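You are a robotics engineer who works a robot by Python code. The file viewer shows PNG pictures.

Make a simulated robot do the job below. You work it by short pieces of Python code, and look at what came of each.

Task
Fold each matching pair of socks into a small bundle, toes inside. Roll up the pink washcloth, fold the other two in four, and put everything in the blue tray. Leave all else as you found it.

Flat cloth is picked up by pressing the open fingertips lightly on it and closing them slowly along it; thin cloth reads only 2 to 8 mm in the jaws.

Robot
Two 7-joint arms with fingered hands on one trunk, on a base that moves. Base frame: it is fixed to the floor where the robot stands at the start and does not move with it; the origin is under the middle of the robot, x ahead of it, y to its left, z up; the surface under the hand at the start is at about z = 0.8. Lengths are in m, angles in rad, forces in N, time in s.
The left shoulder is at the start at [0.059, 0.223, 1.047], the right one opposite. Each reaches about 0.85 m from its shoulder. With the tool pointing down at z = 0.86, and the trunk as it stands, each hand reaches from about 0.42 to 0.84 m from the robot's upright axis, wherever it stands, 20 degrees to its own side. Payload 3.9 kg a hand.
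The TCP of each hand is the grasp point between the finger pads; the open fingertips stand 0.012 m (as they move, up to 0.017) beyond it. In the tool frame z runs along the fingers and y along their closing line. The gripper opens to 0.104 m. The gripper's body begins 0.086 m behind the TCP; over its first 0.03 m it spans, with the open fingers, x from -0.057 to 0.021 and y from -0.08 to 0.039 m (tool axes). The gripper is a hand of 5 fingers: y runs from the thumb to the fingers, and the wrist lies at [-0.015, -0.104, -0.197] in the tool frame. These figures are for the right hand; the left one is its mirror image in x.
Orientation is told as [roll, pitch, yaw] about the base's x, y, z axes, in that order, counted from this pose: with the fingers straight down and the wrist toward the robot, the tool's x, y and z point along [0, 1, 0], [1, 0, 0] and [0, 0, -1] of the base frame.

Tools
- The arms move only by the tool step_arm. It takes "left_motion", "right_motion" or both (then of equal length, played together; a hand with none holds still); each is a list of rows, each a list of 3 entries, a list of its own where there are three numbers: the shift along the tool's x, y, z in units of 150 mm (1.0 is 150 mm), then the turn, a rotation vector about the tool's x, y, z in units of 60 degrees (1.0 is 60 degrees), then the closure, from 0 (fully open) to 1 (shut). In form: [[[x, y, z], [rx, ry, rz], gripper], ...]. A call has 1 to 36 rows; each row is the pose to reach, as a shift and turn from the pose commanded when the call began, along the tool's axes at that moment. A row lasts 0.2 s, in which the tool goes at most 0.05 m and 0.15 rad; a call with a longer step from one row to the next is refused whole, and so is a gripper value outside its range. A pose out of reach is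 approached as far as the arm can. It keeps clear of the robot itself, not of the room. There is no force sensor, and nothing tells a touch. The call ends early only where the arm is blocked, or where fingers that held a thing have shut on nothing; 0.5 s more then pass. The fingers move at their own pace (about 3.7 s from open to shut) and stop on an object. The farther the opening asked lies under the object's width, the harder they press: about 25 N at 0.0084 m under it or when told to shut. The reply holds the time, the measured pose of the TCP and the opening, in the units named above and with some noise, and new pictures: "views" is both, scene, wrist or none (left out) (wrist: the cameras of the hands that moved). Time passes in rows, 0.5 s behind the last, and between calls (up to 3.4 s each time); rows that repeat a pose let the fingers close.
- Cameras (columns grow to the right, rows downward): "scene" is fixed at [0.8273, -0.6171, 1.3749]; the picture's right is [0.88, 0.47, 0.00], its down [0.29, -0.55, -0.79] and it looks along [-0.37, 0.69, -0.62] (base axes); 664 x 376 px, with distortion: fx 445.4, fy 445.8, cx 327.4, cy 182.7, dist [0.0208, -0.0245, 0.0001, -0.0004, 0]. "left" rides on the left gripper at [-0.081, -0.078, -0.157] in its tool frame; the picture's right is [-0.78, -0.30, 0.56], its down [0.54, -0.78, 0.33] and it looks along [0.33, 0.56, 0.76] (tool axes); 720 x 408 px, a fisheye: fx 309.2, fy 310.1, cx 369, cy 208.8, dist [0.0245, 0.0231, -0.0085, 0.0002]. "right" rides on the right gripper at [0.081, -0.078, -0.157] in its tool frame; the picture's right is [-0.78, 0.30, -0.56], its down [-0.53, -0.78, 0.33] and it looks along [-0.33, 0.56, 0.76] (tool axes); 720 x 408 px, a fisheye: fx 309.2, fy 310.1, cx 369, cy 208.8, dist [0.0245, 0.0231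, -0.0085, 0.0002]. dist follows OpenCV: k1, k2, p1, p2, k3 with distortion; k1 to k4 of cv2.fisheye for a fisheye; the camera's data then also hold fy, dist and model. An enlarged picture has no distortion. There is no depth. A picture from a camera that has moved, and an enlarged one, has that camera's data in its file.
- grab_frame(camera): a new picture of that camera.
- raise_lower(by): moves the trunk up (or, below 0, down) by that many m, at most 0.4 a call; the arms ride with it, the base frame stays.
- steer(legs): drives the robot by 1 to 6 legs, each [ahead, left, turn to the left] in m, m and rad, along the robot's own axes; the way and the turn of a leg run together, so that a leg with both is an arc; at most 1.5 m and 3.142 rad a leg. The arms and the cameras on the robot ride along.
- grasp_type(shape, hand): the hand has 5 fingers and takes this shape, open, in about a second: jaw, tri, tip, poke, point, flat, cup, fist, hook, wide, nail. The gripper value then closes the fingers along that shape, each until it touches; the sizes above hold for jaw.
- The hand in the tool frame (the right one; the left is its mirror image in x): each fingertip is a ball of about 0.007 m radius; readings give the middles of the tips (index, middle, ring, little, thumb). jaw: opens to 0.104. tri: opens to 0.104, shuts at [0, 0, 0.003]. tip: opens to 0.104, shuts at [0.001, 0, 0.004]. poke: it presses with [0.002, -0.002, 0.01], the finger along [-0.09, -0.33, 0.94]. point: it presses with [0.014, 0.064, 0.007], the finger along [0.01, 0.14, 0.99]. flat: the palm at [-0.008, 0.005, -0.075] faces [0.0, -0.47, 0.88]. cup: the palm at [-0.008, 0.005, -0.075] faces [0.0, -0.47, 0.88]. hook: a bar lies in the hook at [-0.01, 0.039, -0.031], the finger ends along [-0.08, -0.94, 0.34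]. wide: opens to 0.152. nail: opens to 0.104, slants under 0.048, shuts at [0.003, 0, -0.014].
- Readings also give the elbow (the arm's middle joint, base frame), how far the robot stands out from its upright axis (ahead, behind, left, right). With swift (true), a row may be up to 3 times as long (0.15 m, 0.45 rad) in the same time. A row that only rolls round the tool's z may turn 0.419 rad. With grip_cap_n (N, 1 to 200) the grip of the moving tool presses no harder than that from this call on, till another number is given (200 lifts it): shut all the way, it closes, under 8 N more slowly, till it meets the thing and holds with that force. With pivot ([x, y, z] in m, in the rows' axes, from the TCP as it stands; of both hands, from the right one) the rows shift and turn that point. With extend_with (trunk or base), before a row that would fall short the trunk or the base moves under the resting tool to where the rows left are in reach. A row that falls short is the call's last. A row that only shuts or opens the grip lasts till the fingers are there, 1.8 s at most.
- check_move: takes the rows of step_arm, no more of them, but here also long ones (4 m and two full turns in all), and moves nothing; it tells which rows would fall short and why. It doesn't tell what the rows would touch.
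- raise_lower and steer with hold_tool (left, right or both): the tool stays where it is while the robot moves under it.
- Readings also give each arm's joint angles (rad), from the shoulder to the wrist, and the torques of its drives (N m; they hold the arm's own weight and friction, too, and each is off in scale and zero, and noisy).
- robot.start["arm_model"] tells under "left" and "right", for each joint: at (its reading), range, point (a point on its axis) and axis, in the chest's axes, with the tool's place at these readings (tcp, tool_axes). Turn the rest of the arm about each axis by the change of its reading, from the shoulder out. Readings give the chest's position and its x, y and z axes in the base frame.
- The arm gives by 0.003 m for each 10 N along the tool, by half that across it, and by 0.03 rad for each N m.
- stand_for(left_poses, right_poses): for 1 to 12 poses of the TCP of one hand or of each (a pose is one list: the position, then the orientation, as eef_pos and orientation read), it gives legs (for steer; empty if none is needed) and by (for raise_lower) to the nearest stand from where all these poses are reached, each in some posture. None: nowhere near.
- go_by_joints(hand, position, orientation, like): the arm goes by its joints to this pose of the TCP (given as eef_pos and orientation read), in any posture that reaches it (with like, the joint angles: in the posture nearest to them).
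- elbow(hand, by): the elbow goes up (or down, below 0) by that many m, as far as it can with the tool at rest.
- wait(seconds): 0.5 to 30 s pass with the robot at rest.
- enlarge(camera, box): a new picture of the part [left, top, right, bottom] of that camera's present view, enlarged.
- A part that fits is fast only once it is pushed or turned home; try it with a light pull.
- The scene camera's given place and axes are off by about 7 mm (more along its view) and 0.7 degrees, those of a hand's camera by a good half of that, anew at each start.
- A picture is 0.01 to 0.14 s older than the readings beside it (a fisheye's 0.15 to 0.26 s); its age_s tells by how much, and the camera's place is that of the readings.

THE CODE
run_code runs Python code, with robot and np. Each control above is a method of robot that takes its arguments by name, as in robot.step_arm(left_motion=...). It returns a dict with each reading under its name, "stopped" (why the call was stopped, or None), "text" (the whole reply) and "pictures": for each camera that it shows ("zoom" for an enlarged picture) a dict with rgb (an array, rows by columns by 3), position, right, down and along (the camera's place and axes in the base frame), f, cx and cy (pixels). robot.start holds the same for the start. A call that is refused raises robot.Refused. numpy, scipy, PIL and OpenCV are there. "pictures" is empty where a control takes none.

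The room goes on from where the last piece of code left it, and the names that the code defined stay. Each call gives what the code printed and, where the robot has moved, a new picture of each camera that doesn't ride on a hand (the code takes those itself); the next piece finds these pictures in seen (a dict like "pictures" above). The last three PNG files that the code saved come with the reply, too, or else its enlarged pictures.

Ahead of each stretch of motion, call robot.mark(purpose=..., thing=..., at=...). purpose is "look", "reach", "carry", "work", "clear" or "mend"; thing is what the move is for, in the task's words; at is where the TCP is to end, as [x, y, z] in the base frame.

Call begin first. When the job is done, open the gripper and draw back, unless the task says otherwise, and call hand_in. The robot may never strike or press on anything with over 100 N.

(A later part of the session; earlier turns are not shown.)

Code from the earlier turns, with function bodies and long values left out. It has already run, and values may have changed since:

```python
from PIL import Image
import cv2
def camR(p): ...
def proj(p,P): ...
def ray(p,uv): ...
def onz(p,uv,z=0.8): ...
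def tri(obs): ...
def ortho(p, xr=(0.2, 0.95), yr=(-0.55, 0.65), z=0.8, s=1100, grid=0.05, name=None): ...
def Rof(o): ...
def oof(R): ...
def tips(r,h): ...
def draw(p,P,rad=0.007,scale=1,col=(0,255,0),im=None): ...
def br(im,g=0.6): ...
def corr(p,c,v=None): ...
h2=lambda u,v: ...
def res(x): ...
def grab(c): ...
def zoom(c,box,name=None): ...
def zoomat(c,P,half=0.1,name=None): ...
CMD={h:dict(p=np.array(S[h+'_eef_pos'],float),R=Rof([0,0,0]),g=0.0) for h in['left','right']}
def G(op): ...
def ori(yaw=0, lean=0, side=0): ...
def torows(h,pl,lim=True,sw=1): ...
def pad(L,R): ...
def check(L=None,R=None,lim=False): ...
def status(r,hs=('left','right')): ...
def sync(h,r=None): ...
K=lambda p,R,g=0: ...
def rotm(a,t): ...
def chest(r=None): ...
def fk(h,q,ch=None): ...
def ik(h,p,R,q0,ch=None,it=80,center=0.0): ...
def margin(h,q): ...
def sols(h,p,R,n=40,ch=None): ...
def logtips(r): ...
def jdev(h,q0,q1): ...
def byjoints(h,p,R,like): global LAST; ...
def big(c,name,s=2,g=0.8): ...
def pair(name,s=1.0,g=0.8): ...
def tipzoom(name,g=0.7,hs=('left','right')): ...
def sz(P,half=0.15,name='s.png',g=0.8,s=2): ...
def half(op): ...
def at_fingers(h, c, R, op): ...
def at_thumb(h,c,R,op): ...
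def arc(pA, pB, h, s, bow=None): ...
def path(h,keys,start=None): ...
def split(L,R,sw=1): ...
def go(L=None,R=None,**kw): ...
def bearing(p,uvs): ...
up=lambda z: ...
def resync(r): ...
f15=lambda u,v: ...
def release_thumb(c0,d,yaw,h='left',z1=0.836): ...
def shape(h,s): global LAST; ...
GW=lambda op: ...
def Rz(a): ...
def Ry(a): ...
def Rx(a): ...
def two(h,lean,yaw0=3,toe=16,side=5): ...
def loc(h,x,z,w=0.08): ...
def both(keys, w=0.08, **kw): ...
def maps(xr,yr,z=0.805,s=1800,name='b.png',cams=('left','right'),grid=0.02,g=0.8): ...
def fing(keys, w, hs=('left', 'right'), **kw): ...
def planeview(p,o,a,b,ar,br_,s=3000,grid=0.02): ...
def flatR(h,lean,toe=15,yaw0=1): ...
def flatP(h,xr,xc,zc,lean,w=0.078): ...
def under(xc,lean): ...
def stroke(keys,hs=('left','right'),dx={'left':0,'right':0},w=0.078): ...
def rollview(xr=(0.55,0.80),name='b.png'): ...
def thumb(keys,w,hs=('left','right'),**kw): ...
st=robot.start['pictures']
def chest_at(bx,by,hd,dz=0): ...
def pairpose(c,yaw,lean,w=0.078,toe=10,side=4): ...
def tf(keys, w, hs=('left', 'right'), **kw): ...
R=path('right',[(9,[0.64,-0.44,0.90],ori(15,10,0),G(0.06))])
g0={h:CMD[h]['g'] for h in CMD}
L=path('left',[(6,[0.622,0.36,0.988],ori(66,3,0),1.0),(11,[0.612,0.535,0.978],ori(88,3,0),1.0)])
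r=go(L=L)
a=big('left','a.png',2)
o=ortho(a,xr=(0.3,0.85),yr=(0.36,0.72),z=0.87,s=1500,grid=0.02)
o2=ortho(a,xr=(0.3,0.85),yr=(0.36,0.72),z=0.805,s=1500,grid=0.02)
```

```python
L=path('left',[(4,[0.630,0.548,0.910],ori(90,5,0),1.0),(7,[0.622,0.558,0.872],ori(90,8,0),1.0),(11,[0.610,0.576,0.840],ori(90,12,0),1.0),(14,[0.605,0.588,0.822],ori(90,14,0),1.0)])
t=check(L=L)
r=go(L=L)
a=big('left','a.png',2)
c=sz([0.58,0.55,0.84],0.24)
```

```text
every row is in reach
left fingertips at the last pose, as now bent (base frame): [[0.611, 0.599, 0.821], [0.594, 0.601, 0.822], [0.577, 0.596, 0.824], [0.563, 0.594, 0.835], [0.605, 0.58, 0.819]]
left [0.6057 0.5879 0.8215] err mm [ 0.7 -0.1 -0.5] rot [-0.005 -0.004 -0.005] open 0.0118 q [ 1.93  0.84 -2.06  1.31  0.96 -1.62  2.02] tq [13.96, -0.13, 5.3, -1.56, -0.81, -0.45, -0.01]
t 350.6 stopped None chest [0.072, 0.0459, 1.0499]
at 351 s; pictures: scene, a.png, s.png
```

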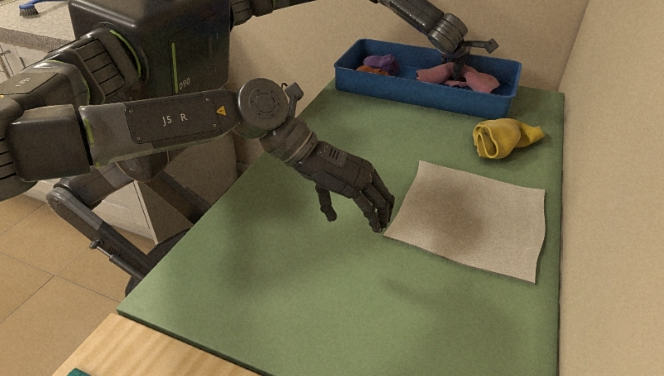

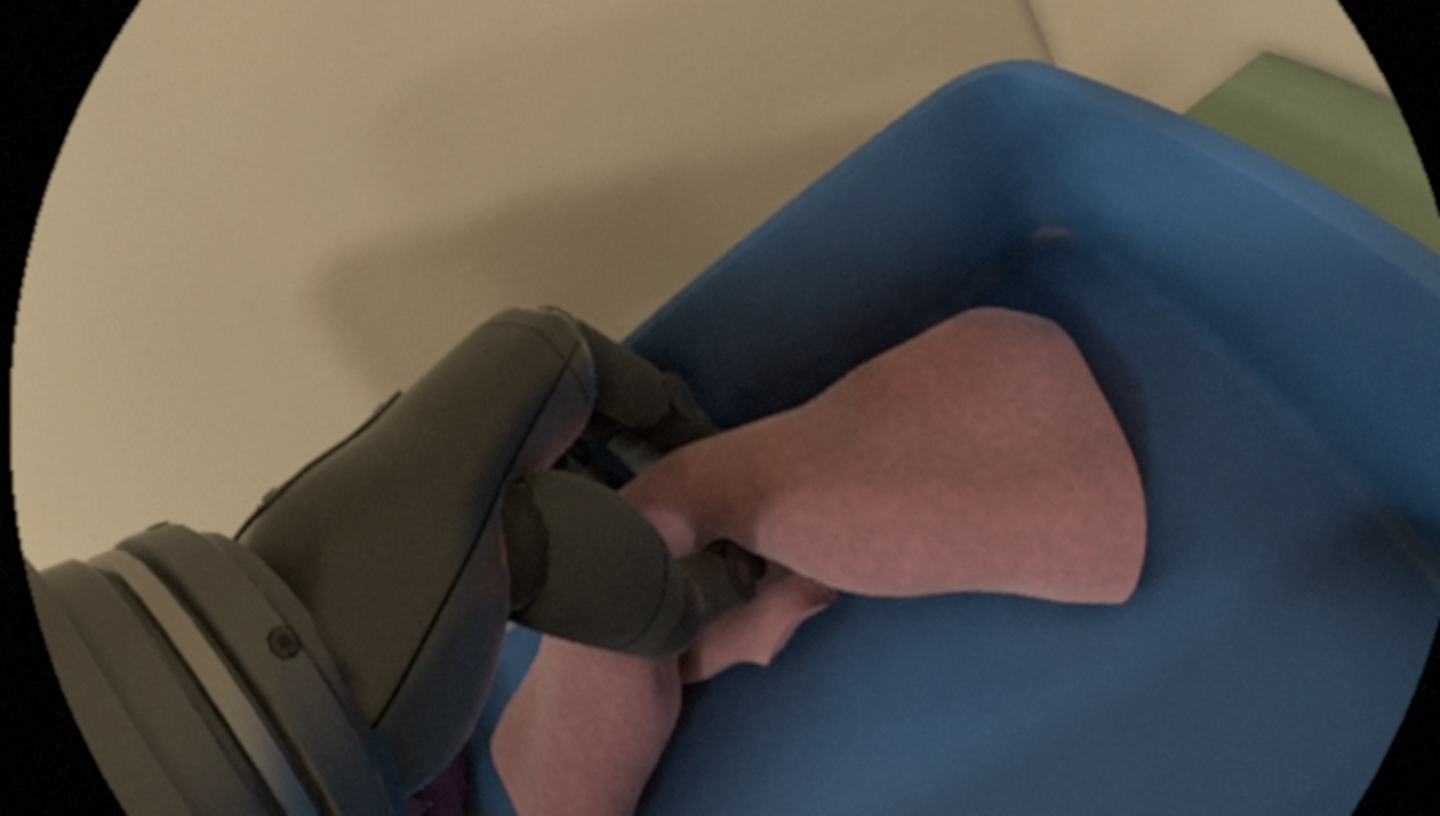

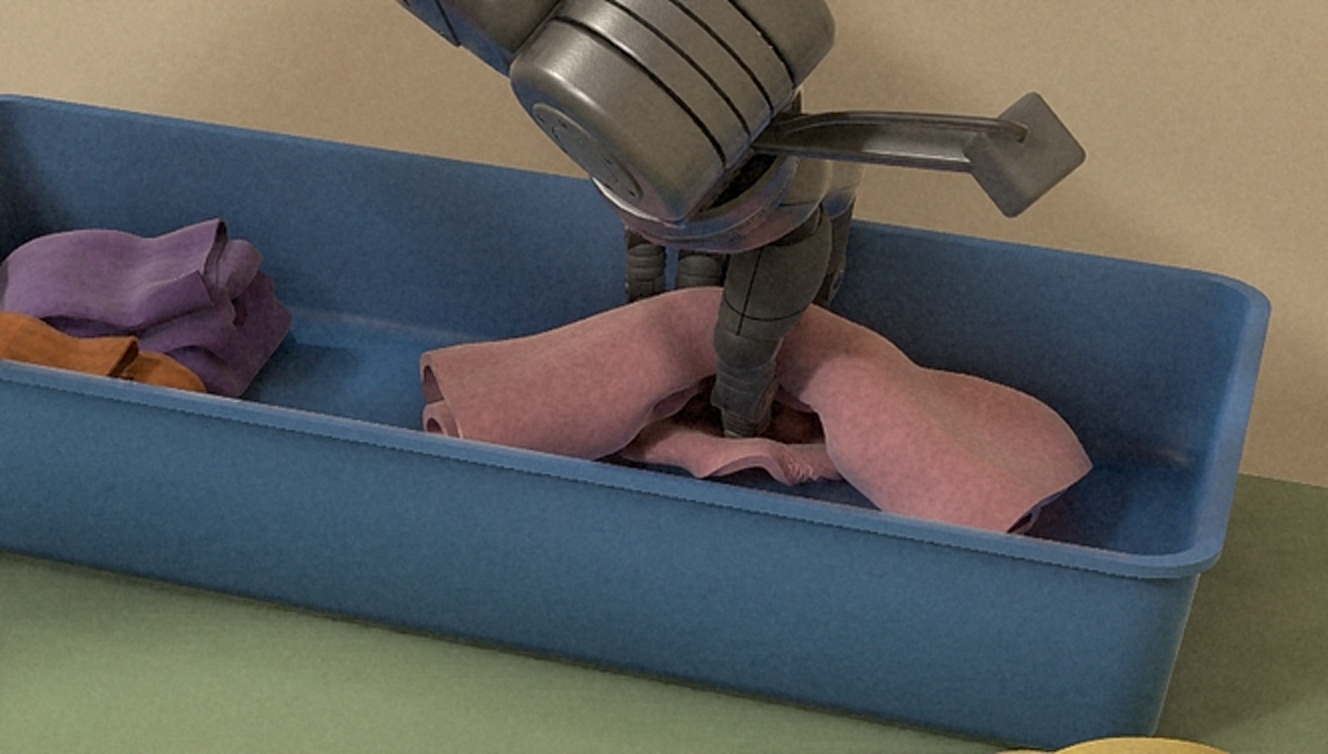

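```python
robot.mark(purpose='clear',thing='pink washcloth',at=[0.605,0.56,0.90])
L=path('left',[(1,None,None,G(0.014)),(5,[0.605,0.581,0.822],ori(90,16,0),G(0.036)),(9,[0.605,0.572,0.826],ori(90,17,0),G(0.060)),(13,[0.605,0.565,0.885],ori(90,12,0),G(0.066))])
r=go(L=L)
a=big('left','a.png',2)
c=sz([0.58,0.55,0.84],0.24)
o=ortho(a,xr=(0.42,0.80),yr=(0.44,0.68),z=0.82,s=2200,grid=0.02,name='b.png')
```

```text
left [0.6056 0.5642 0.8849] err mm [ 0.6 -0.8 -0.1] rot [-0. -0.  0.] open 0.066 q [ 2.04  0.83 -2.01  1.35  1.02 -1.74  1.96] tq [13.61, -1.7, 5.43, -2.0, -0.95, -0.4, 0.02]
t 353.8 stopped None chest [0.0716, 0.0458, 1.0509]
at 354 s; pictures: scene, a.png, s.png, b.png
```

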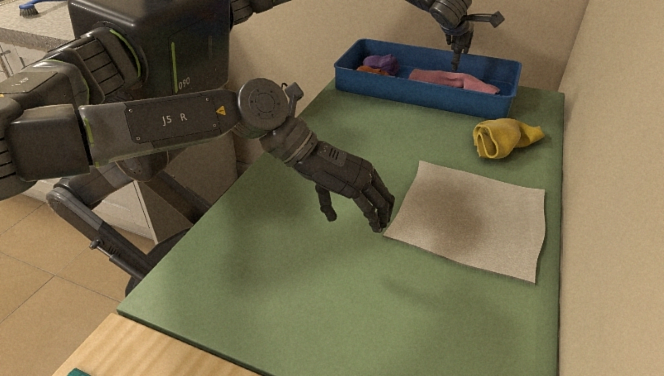

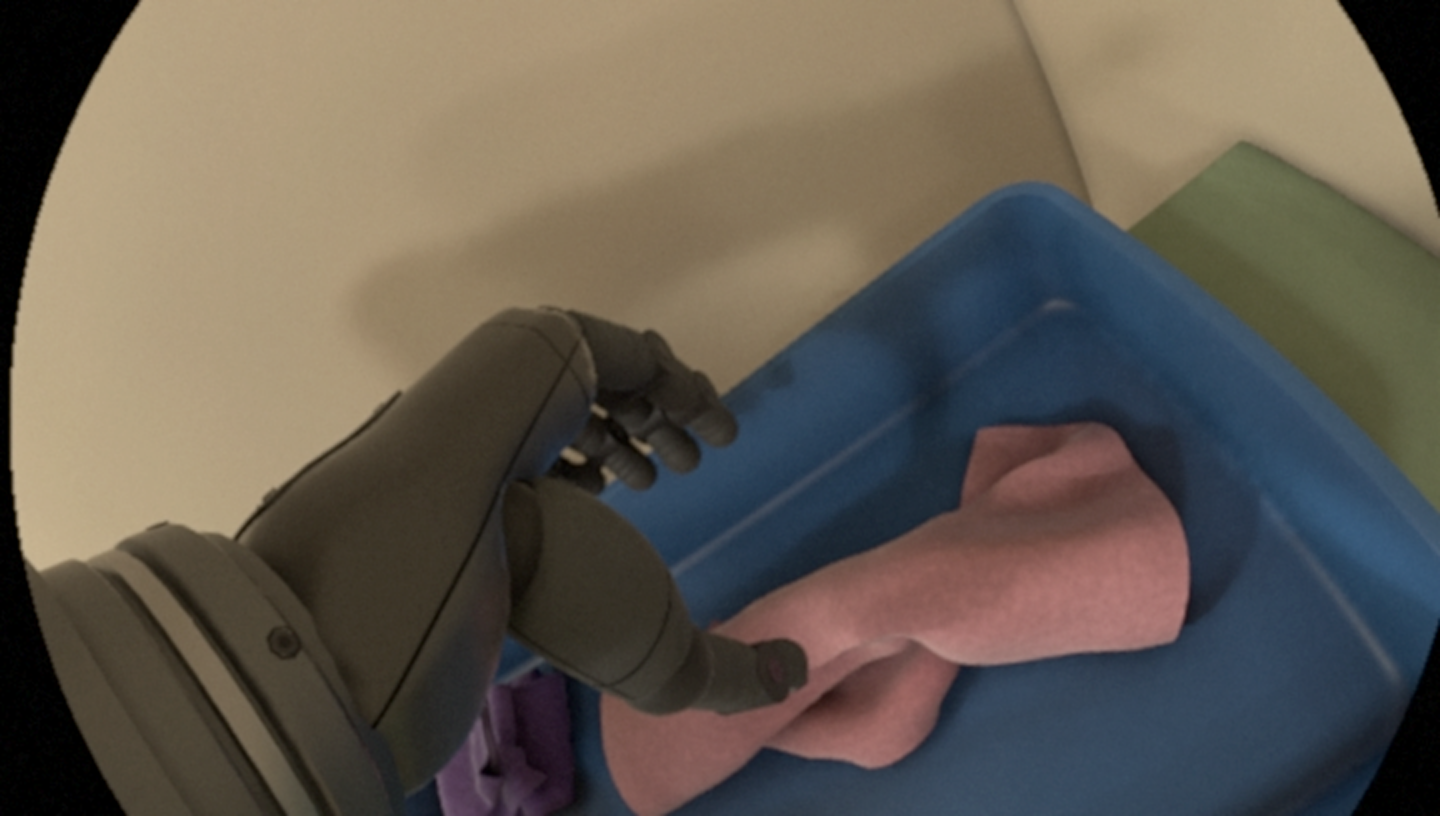

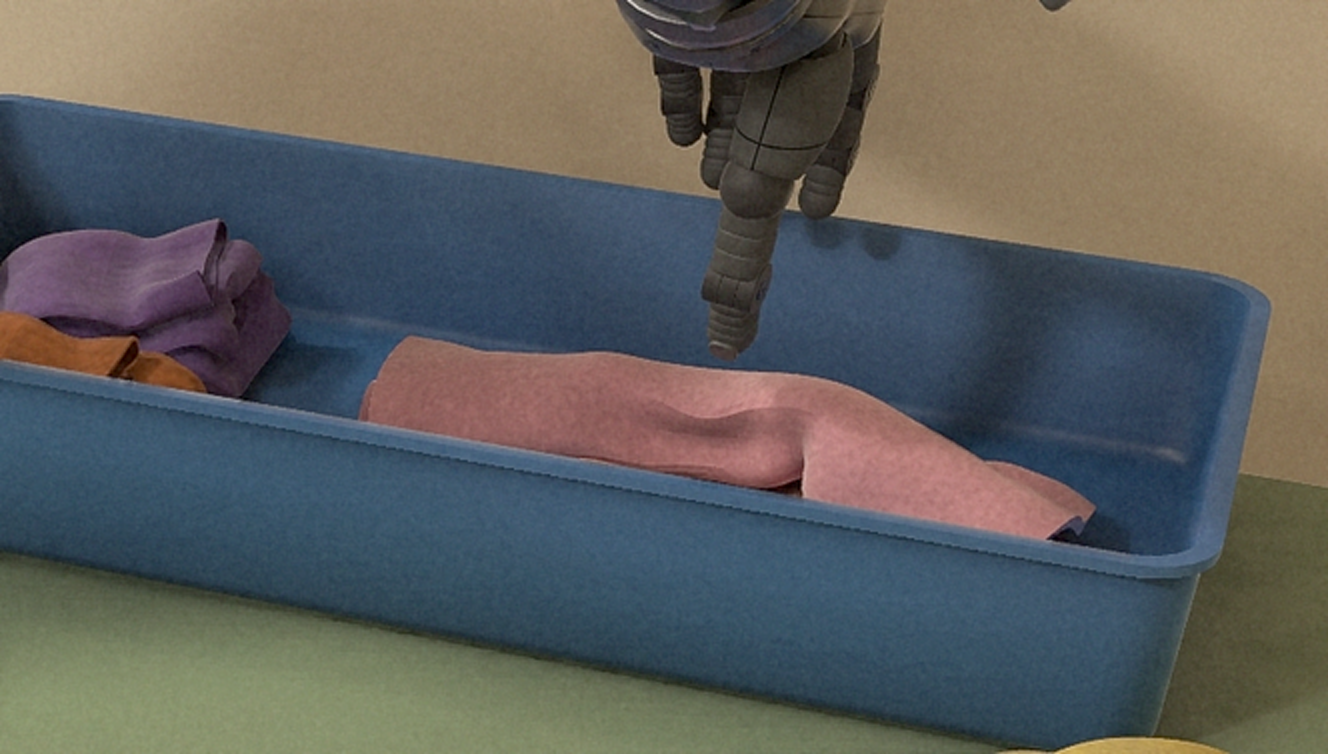

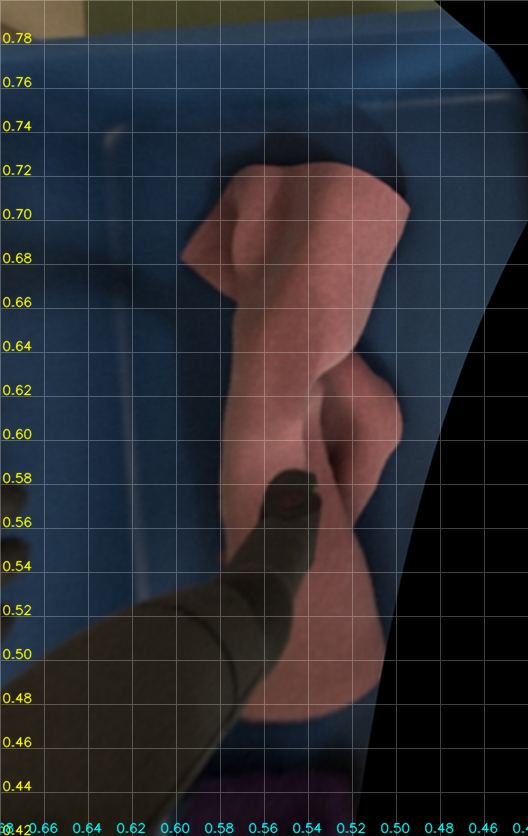

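```python
z1=zoomat('left',[0.69,0.55,0.82],0.07); z2=zoomat('left',[0.58,0.54,0.82],0.085)
Image.fromarray(np.hstack([br(z1['rgb'],0.6),br(z2['rgb'],0.6)])).save('t.png')
z=zoom('scene',[400,50,510,112]); Image.fromarray(cv2.resize(br(z['rgb'],0.65),None,fx=2,fy=2,interpolation=cv2.INTER_CUBIC)).save('s.png')
```

```text
at 354 s; pictures: t.png, s.png
```

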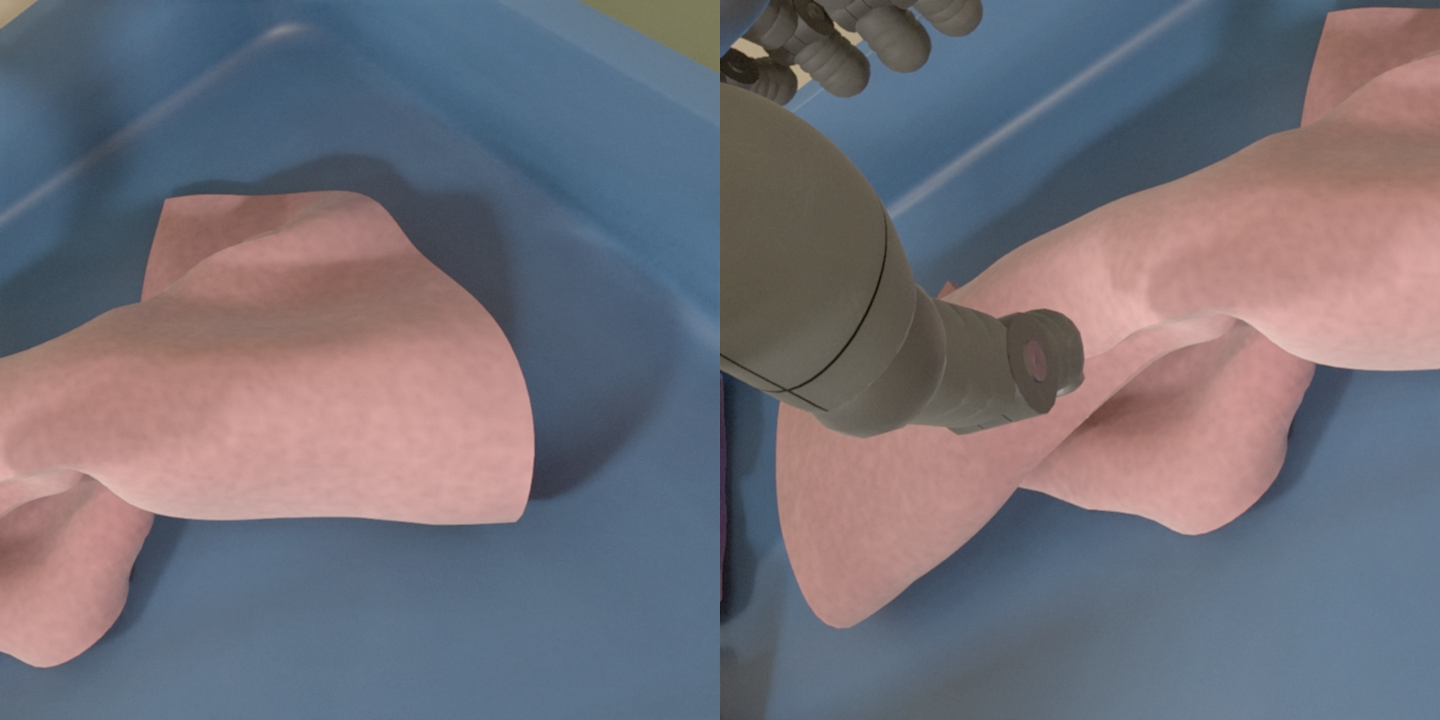

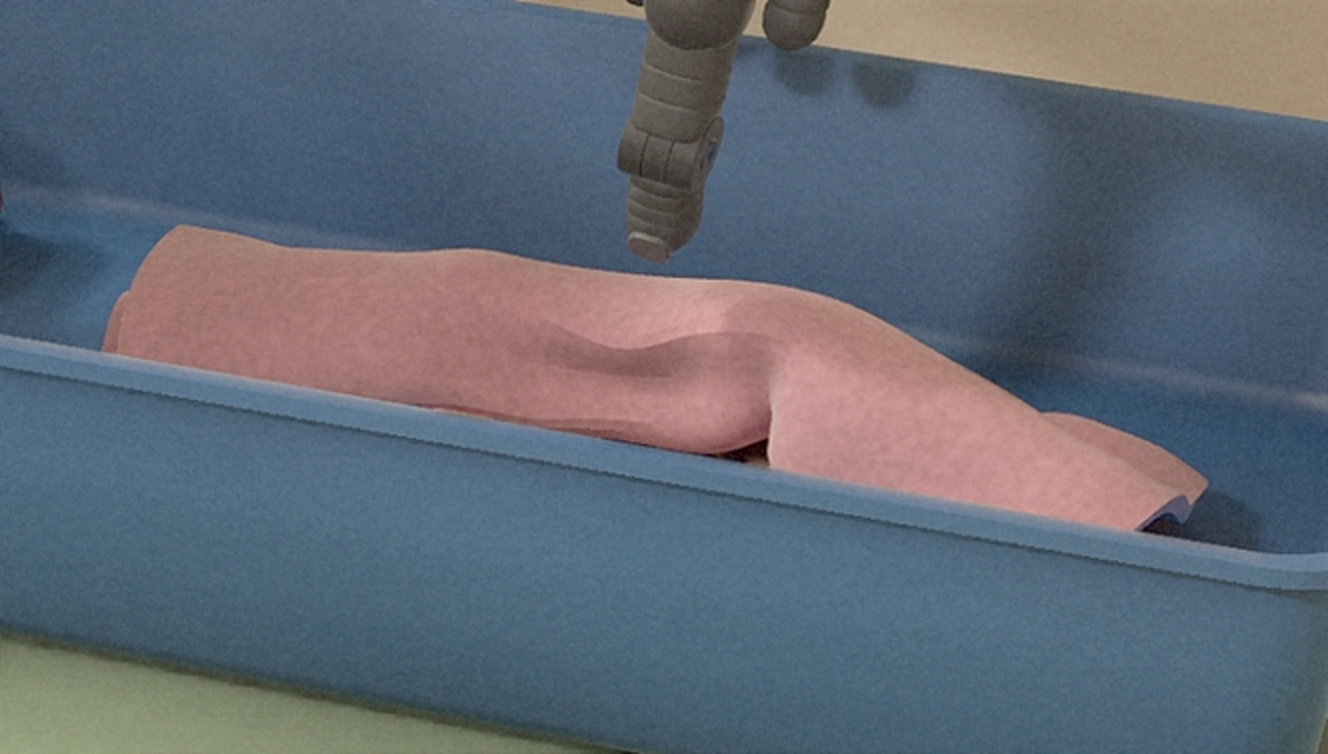

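```python
s=big('scene','a.png',2,0.65)
s0=corr(dict(st['scene']),'scene')
Image.fromarray(cv2.resize(br(s0['rgb'],0.65),None,fx=2,fy=2,interpolation=cv2.INTER_CUBIC)).save('s.png')
print('cabinet foot',onz(s,[(161,255)],0.0), 'wall foot',onz(s,[(237,162)],0.0))
def pose6(P,R): return list(np.round(P,4))+list(np.round(oof(R),4))
PL=[];PR=[]
for c,lean in (([0.60,0.55,0.82],0),([0.60,0.55,0.90],10),([0.60,0.595,0.825],22)):
    pp_=pairpose(c,92,lean,w=0.092,toe=6,side=2)
    PL.append(pose6(*pp_['left'])); PR.append(pose6(*pp_['right']))
print(robot.stand_for(left_poses=PL,right_poses=PR)['text'])
print(robot.stand_for(left_poses=[pose6([0.87,0.2,0.82],ori(0,-45,0))])['text'])
```

```text
cabinet foot [[-0.36951364  0.17909309  0.        ]] wall foot [[-0.4857976   0.85130926  0.        ]]
legs: [[0.15, 0.3, 0.0], [0.0, 0.0, 0.262]]
by: 0.0
legs: [[0.15, -0.075, 0.0], [0.0, 0.0, -0.524]]
by: 0.0
at 354 s; pictures: scene, a.png, s.png
```

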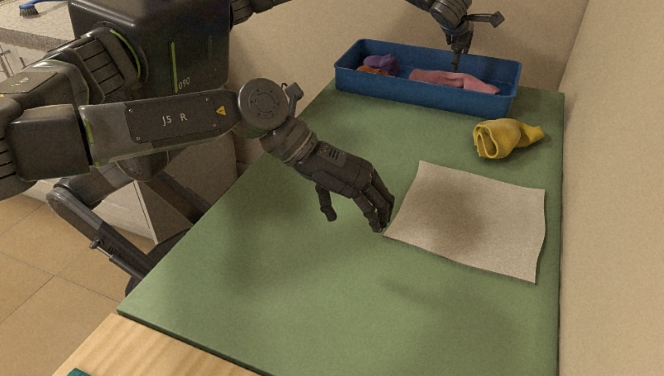

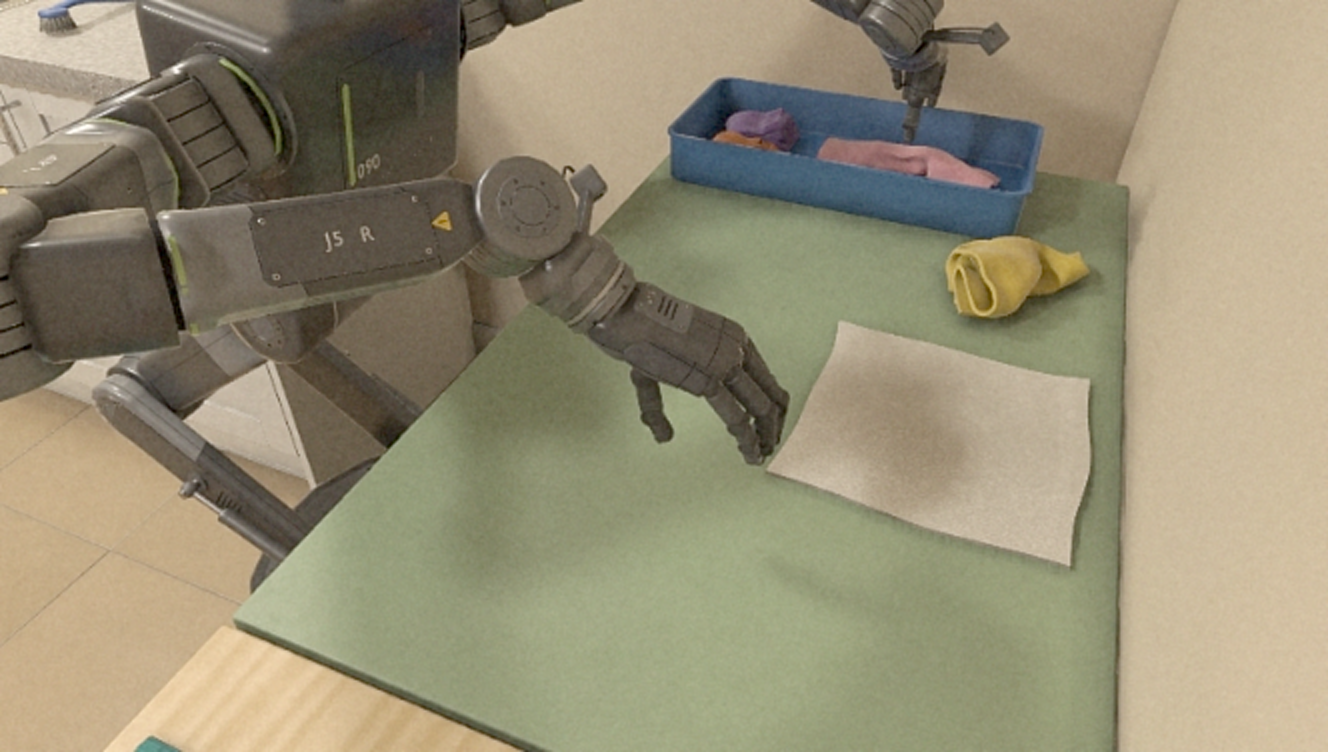

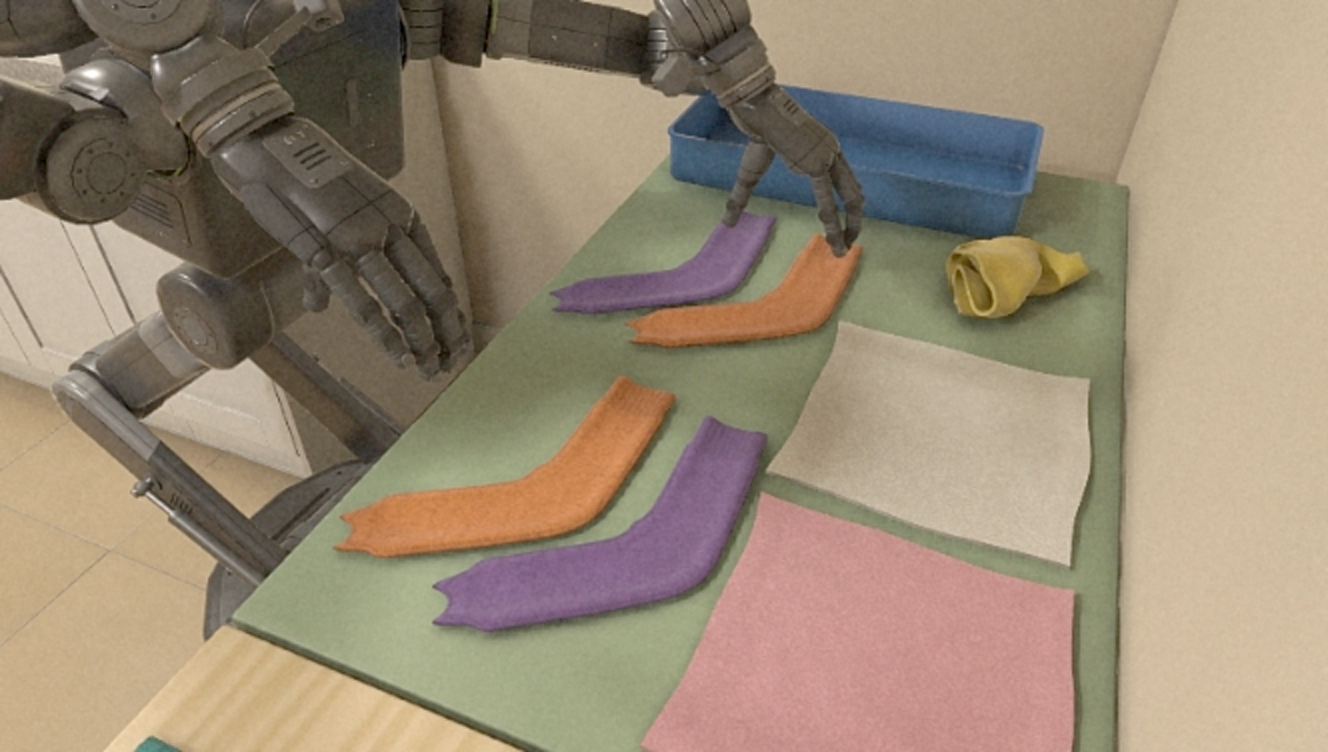

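```python
robot.mark(purpose='mend',thing='pink washcloth',at=[0.697,0.526,0.82])
Rg=ori(78,1,0)
print(check(L=[K([0.697,0.526,0.8185],Rg),K([0.70,0.51,0.90],ori(82,12,0)),K([0.705,0.598,0.826],ori(90,25,0))])['text'][:200])
```

```text
every row is in reach
left fingertips at the last pose, as now bent (base frame): [[0.711, 0.635, 0.839], [0.694, 0.635, 0.839], [0.677, 0.635, 0.843], [0.663, 0.631, 0.855], [0.706, 0.561, 0.805]]
every row is in reach
left fingertips at the last pose, as now bent (base frame): [[0.711, 0.635, 0.839], [0.694, 0.635, 0.839], [0.677, 0.635, 0.843], [0.663, 0.631, 0.855], [0.706, 0.561, 0.805]]
at 354 s; pictures: scene
```

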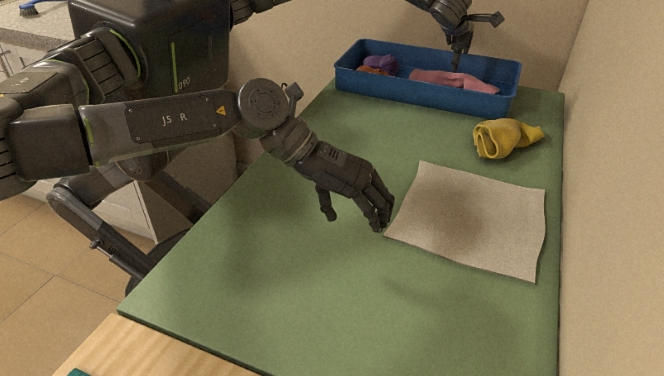

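```python
shape('left','tri')
r=go(L=path('left',[(8,[0.695,0.528,0.862],Rg,G(0.068))]))
print(r['left_fingertips'])
a=big('left','a.png',2,0.65)
z1=zoomat('left',[0.70,0.54,0.82],0.07); Image.fromarray(br(z1['rgb'],0.6)).save('t.png')
o=ortho(a,xr=(0.56,0.78),yr=(0.44,0.68),z=0.815,s=2600,grid=0.02); Image.fromarray(br(o,0.65)).save('b.png')
```

```text
tri 0.0979 [[-0.0091, 0.0579, 0.0029], [0.0087, 0.0591, 0.0037], [0.0252, -0.0067, -0.0512], [0.0357, -0.0086, -0.0563], [0.0007, -0.0582, 0.0016]]
left [0.6952 0.5273 0.8618] err mm [ 0.2 -0.7 -0.2] rot [-0.002 -0.003 -0.001] open 0.0672 q [ 1.92  0.62 -1.92  0.92  1.17 -1.47  1.62] tq [17.02, -0.13, 4.68, -1.5, -0.8, 0.08, 0.07]
t 356.8 stopped None chest [0.0721, 0.0455, 1.051]
[[-0.0097, 0.0424, 0.004], [0.0087, 0.0404, 0.0041], [0.025, -0.0069, -0.0563], [0.0359, -0.008, -0.0618], [0.0001, -0.0405, 0.0029]]
at 357 s; pictures: scene, a.png, t.png, b.png
```

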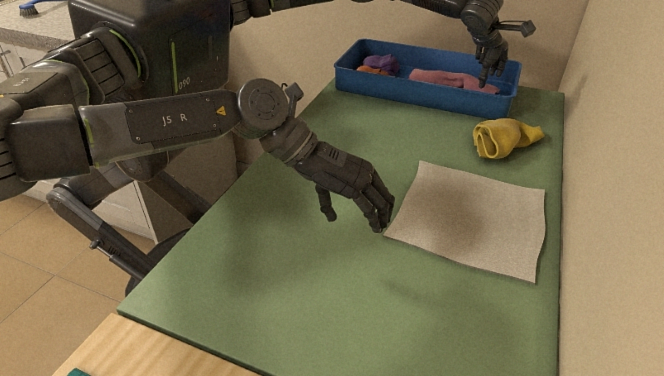

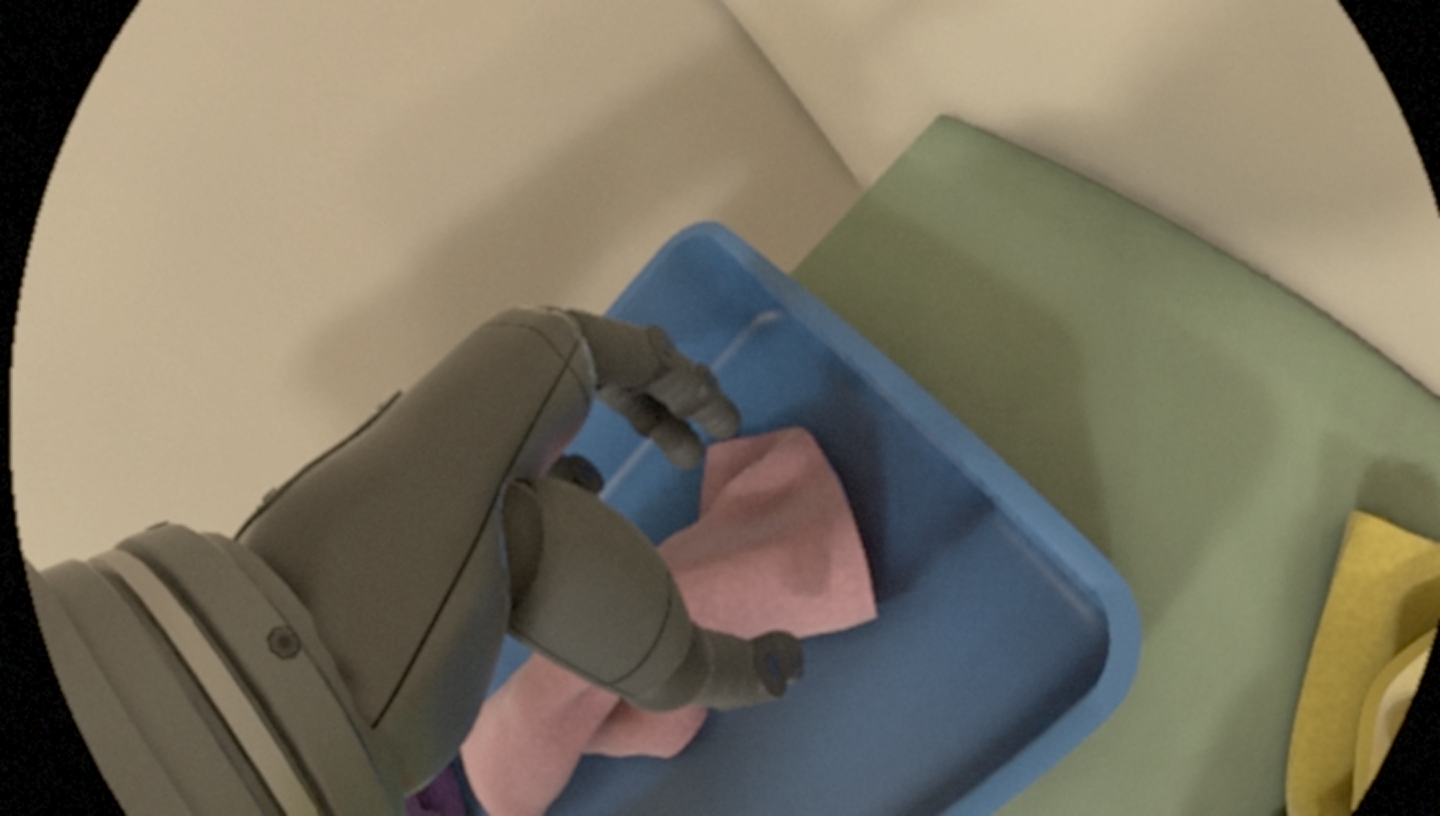

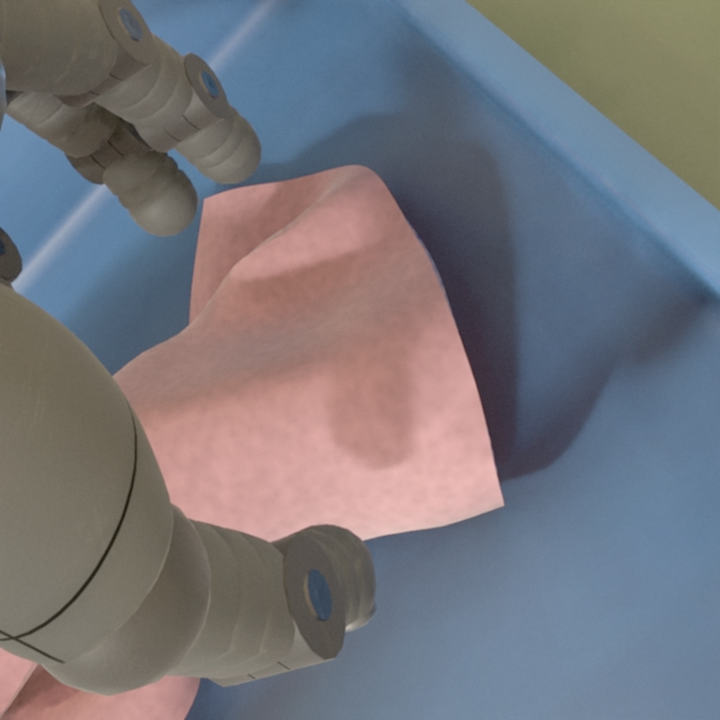

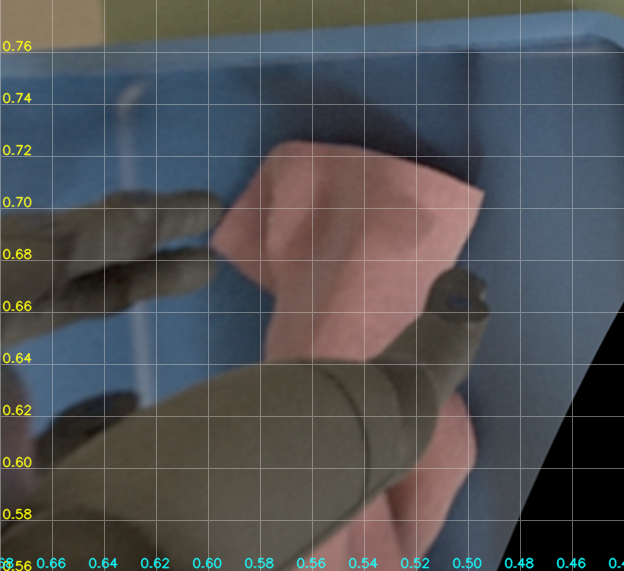

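```python
Rg=ori(77,3,0); P=np.array([0.687,0.5295,0.8195])
r=go(L=path('left',[(3,P+up(0.012),Rg,G(0.063)),(5,P,Rg,G(0.061)),(13,None,None,G(0.026)),(15,P+up(0.004),None,G(0.019)),(19,None,None,1.0),(21,None,None,1.0)]),grip_cap_n=6)
print(np.round(tips(r,'left'),4))
a=big('left','a.png',2,0.65)
c=sz([0.60,0.55,0.84],0.2)
```

```text
left [0.6876 0.5287 0.8235] err mm [ 0.6 -0.8  0. ] rot [-0.001  0.    -0.005] open 0.0174 q [ 1.88  0.65 -1.96  1.    1.13 -1.42  1.71] tq [15.45, -0.44, 4.08, -1.96, -0.58, -0.1, 0.0]
t 362.3 stopped None chest [0.0716, 0.0456, 1.0514]
[[0.6988 0.5415 0.8212]
 [0.6813 0.5454 0.8212]
 [0.662  0.5273 0.8878]
 [0.6497 0.5288 0.8941]
 [0.686  0.5191 0.8212]]
at 362 s; pictures: scene, a.png, s.png
```

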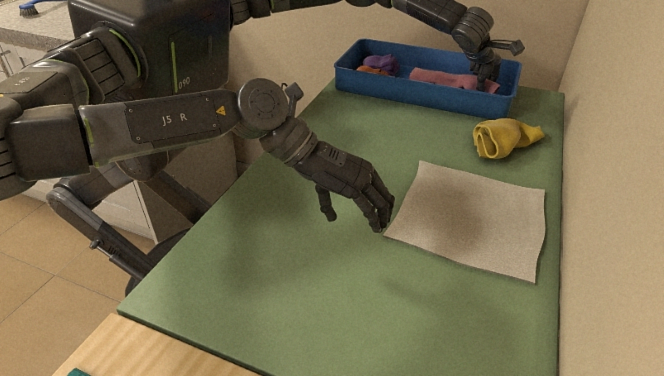

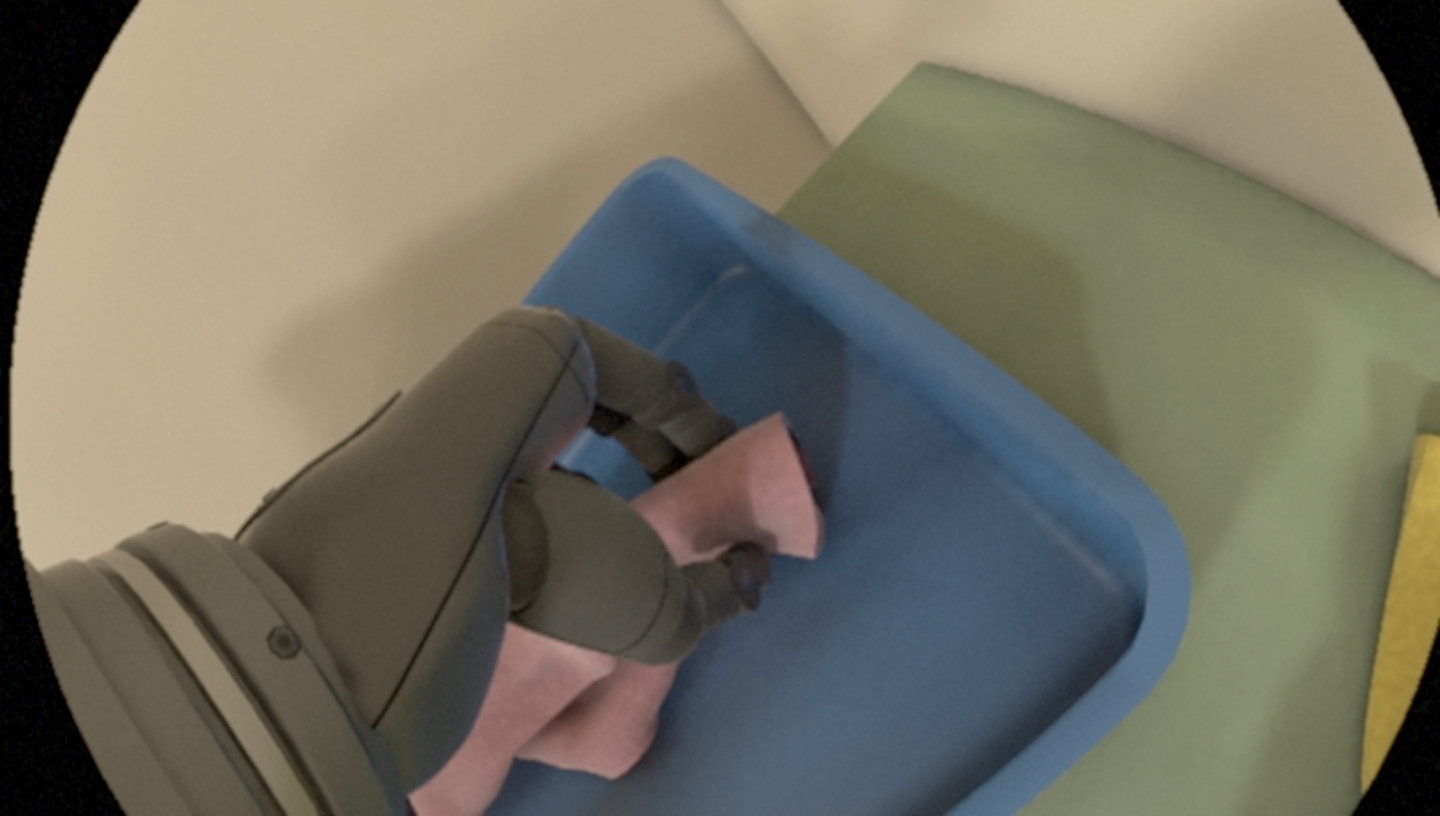

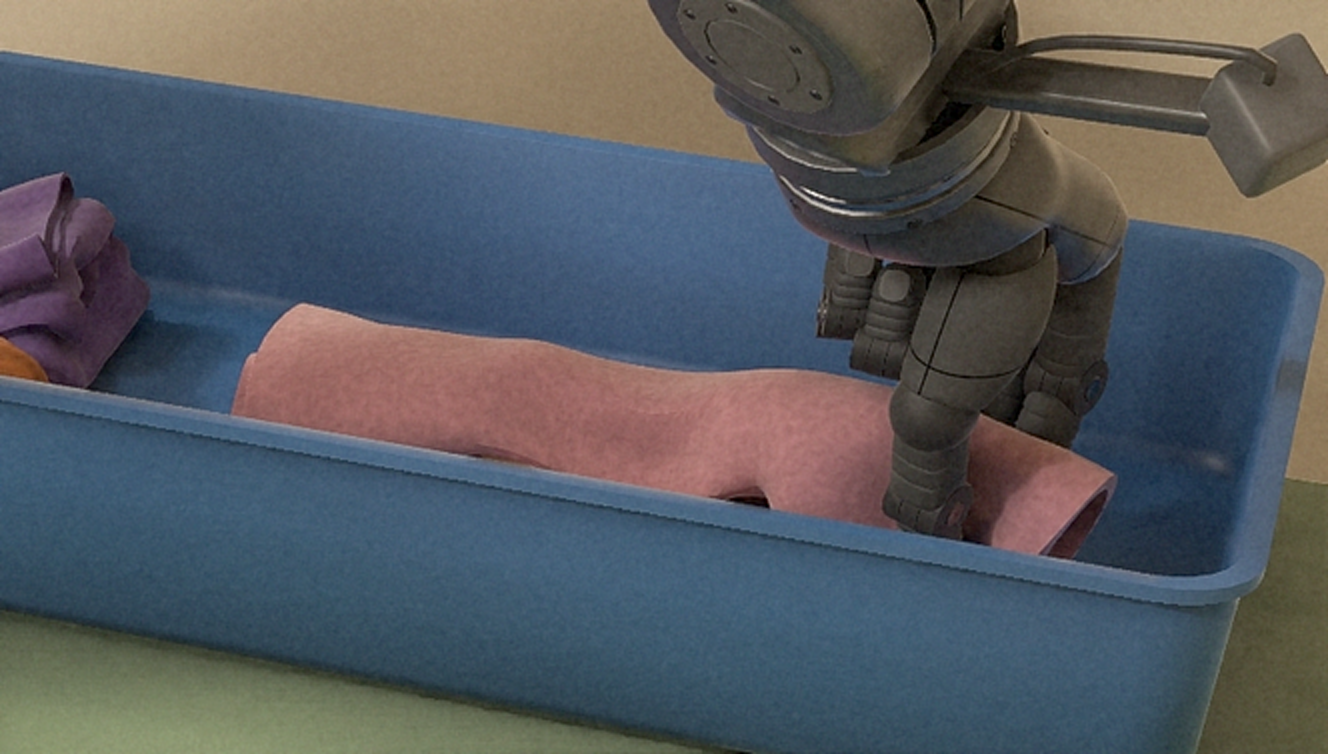

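```python
r=go(L=path('left',[(3,[0.687,0.527,0.850],ori(79,6,0),1.0),(8,[0.686,0.522,0.920],ori(84,16,0),1.0)]))
a=big('left','a.png',2,0.65)
c=sz([0.60,0.53,0.87],0.2)
```

```text
left [0.6864 0.521  0.92  ] err mm [ 0.4 -1.   0. ] rot [-0.002  0.003 -0.001] open 0.0143 q [ 2.02  0.56 -2.02  1.02  1.03 -1.66  1.8 ] tq [16.16, -0.3, 4.31, -2.12, -1.0, -0.13, 0.06]
t 365.0 stopped None chest [0.072, 0.0454, 1.051]
at 365 s; pictures: scene, a.png, s.png
```

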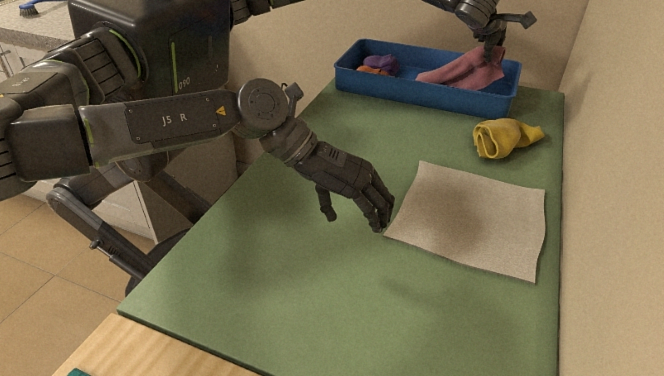

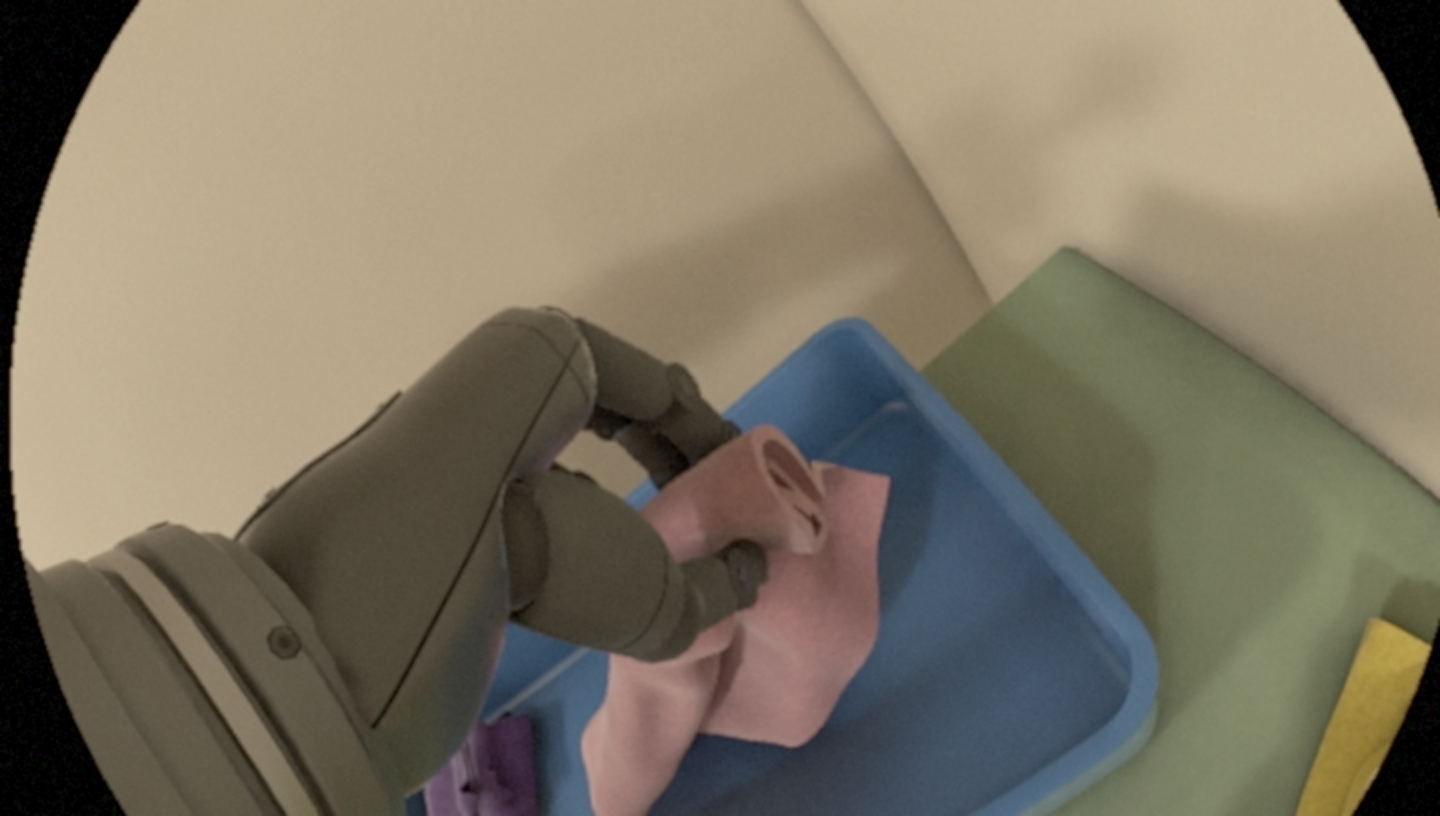

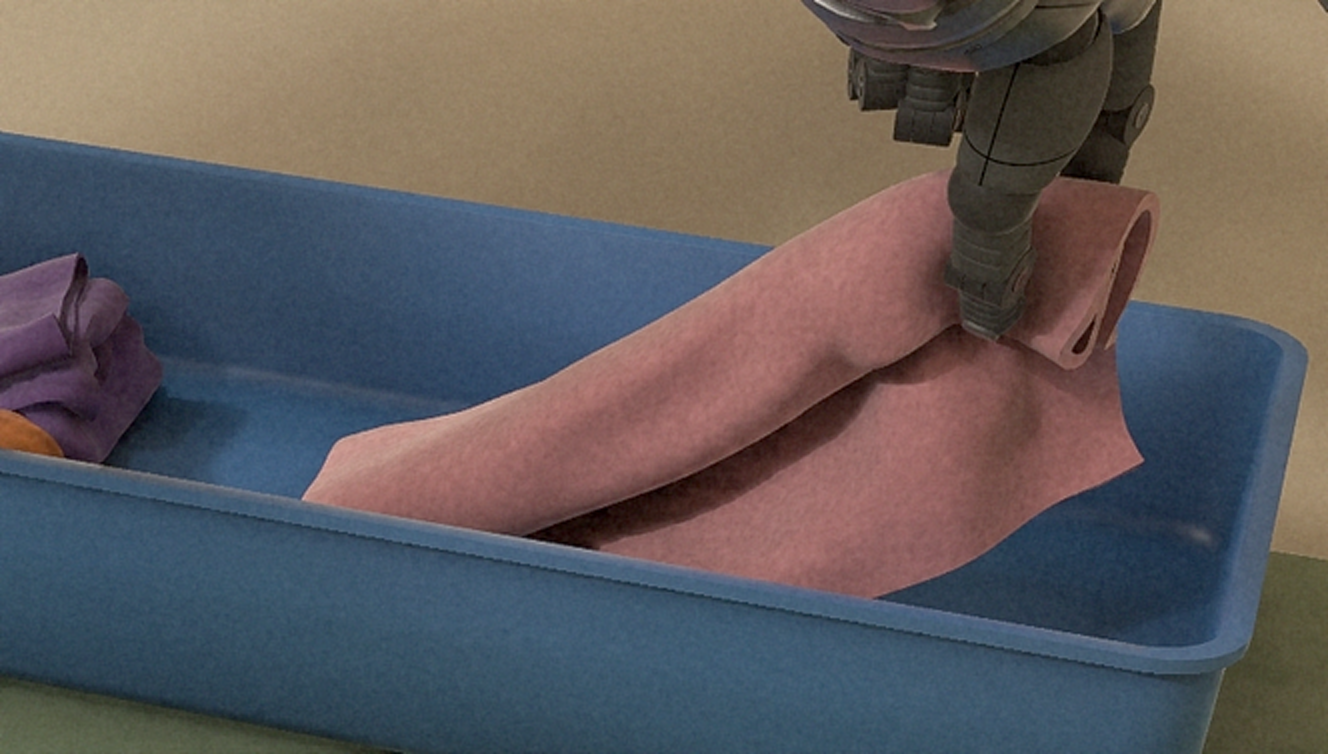

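```python
print('corner',tri([(a,(889/2,478/2)),(c,(1143/2,461/2))]))
print('edge1',tri([(a,(876/2,640/2)),(c,(1000/2,545/2))]))
print('core low',tri([(a,(812/2,550/2)),(c,(1068/2,367/2))]))
print('core top',tri([(a,(765/2,428/2)),(c,(1150/2,193/2))]))
print('mid edge on floor',onz(a,[(800/2,745/2),(700/2,735/2)],0.809))
```

```text
corner (array([0.72756547, 0.55105352, 0.86485644]), [np.float64(0.0008653210514204646), np.float64(0.0008653210514204244)])
edge1 (array([0.69853147, 0.49805759, 0.85825235]), [np.float64(0.0025293414411555123), np.float64(0.0025293414411555128)])
core low (array([0.70447229, 0.51180711, 0.90405793]), [np.float64(0.0013356269597474821), np.float64(0.0013356269597472152)])
core top (array([0.7166923 , 0.52188423, 0.94740905]), [np.float64(0.0027919749277637855), np.float64(0.002791974927763452)])
mid edge on floor [[0.62866085 0.4976316  0.809     ]
 [0.57552217 0.52629926 0.809     ]]
at 365 s; pictures: none, as the robot has not moved
```

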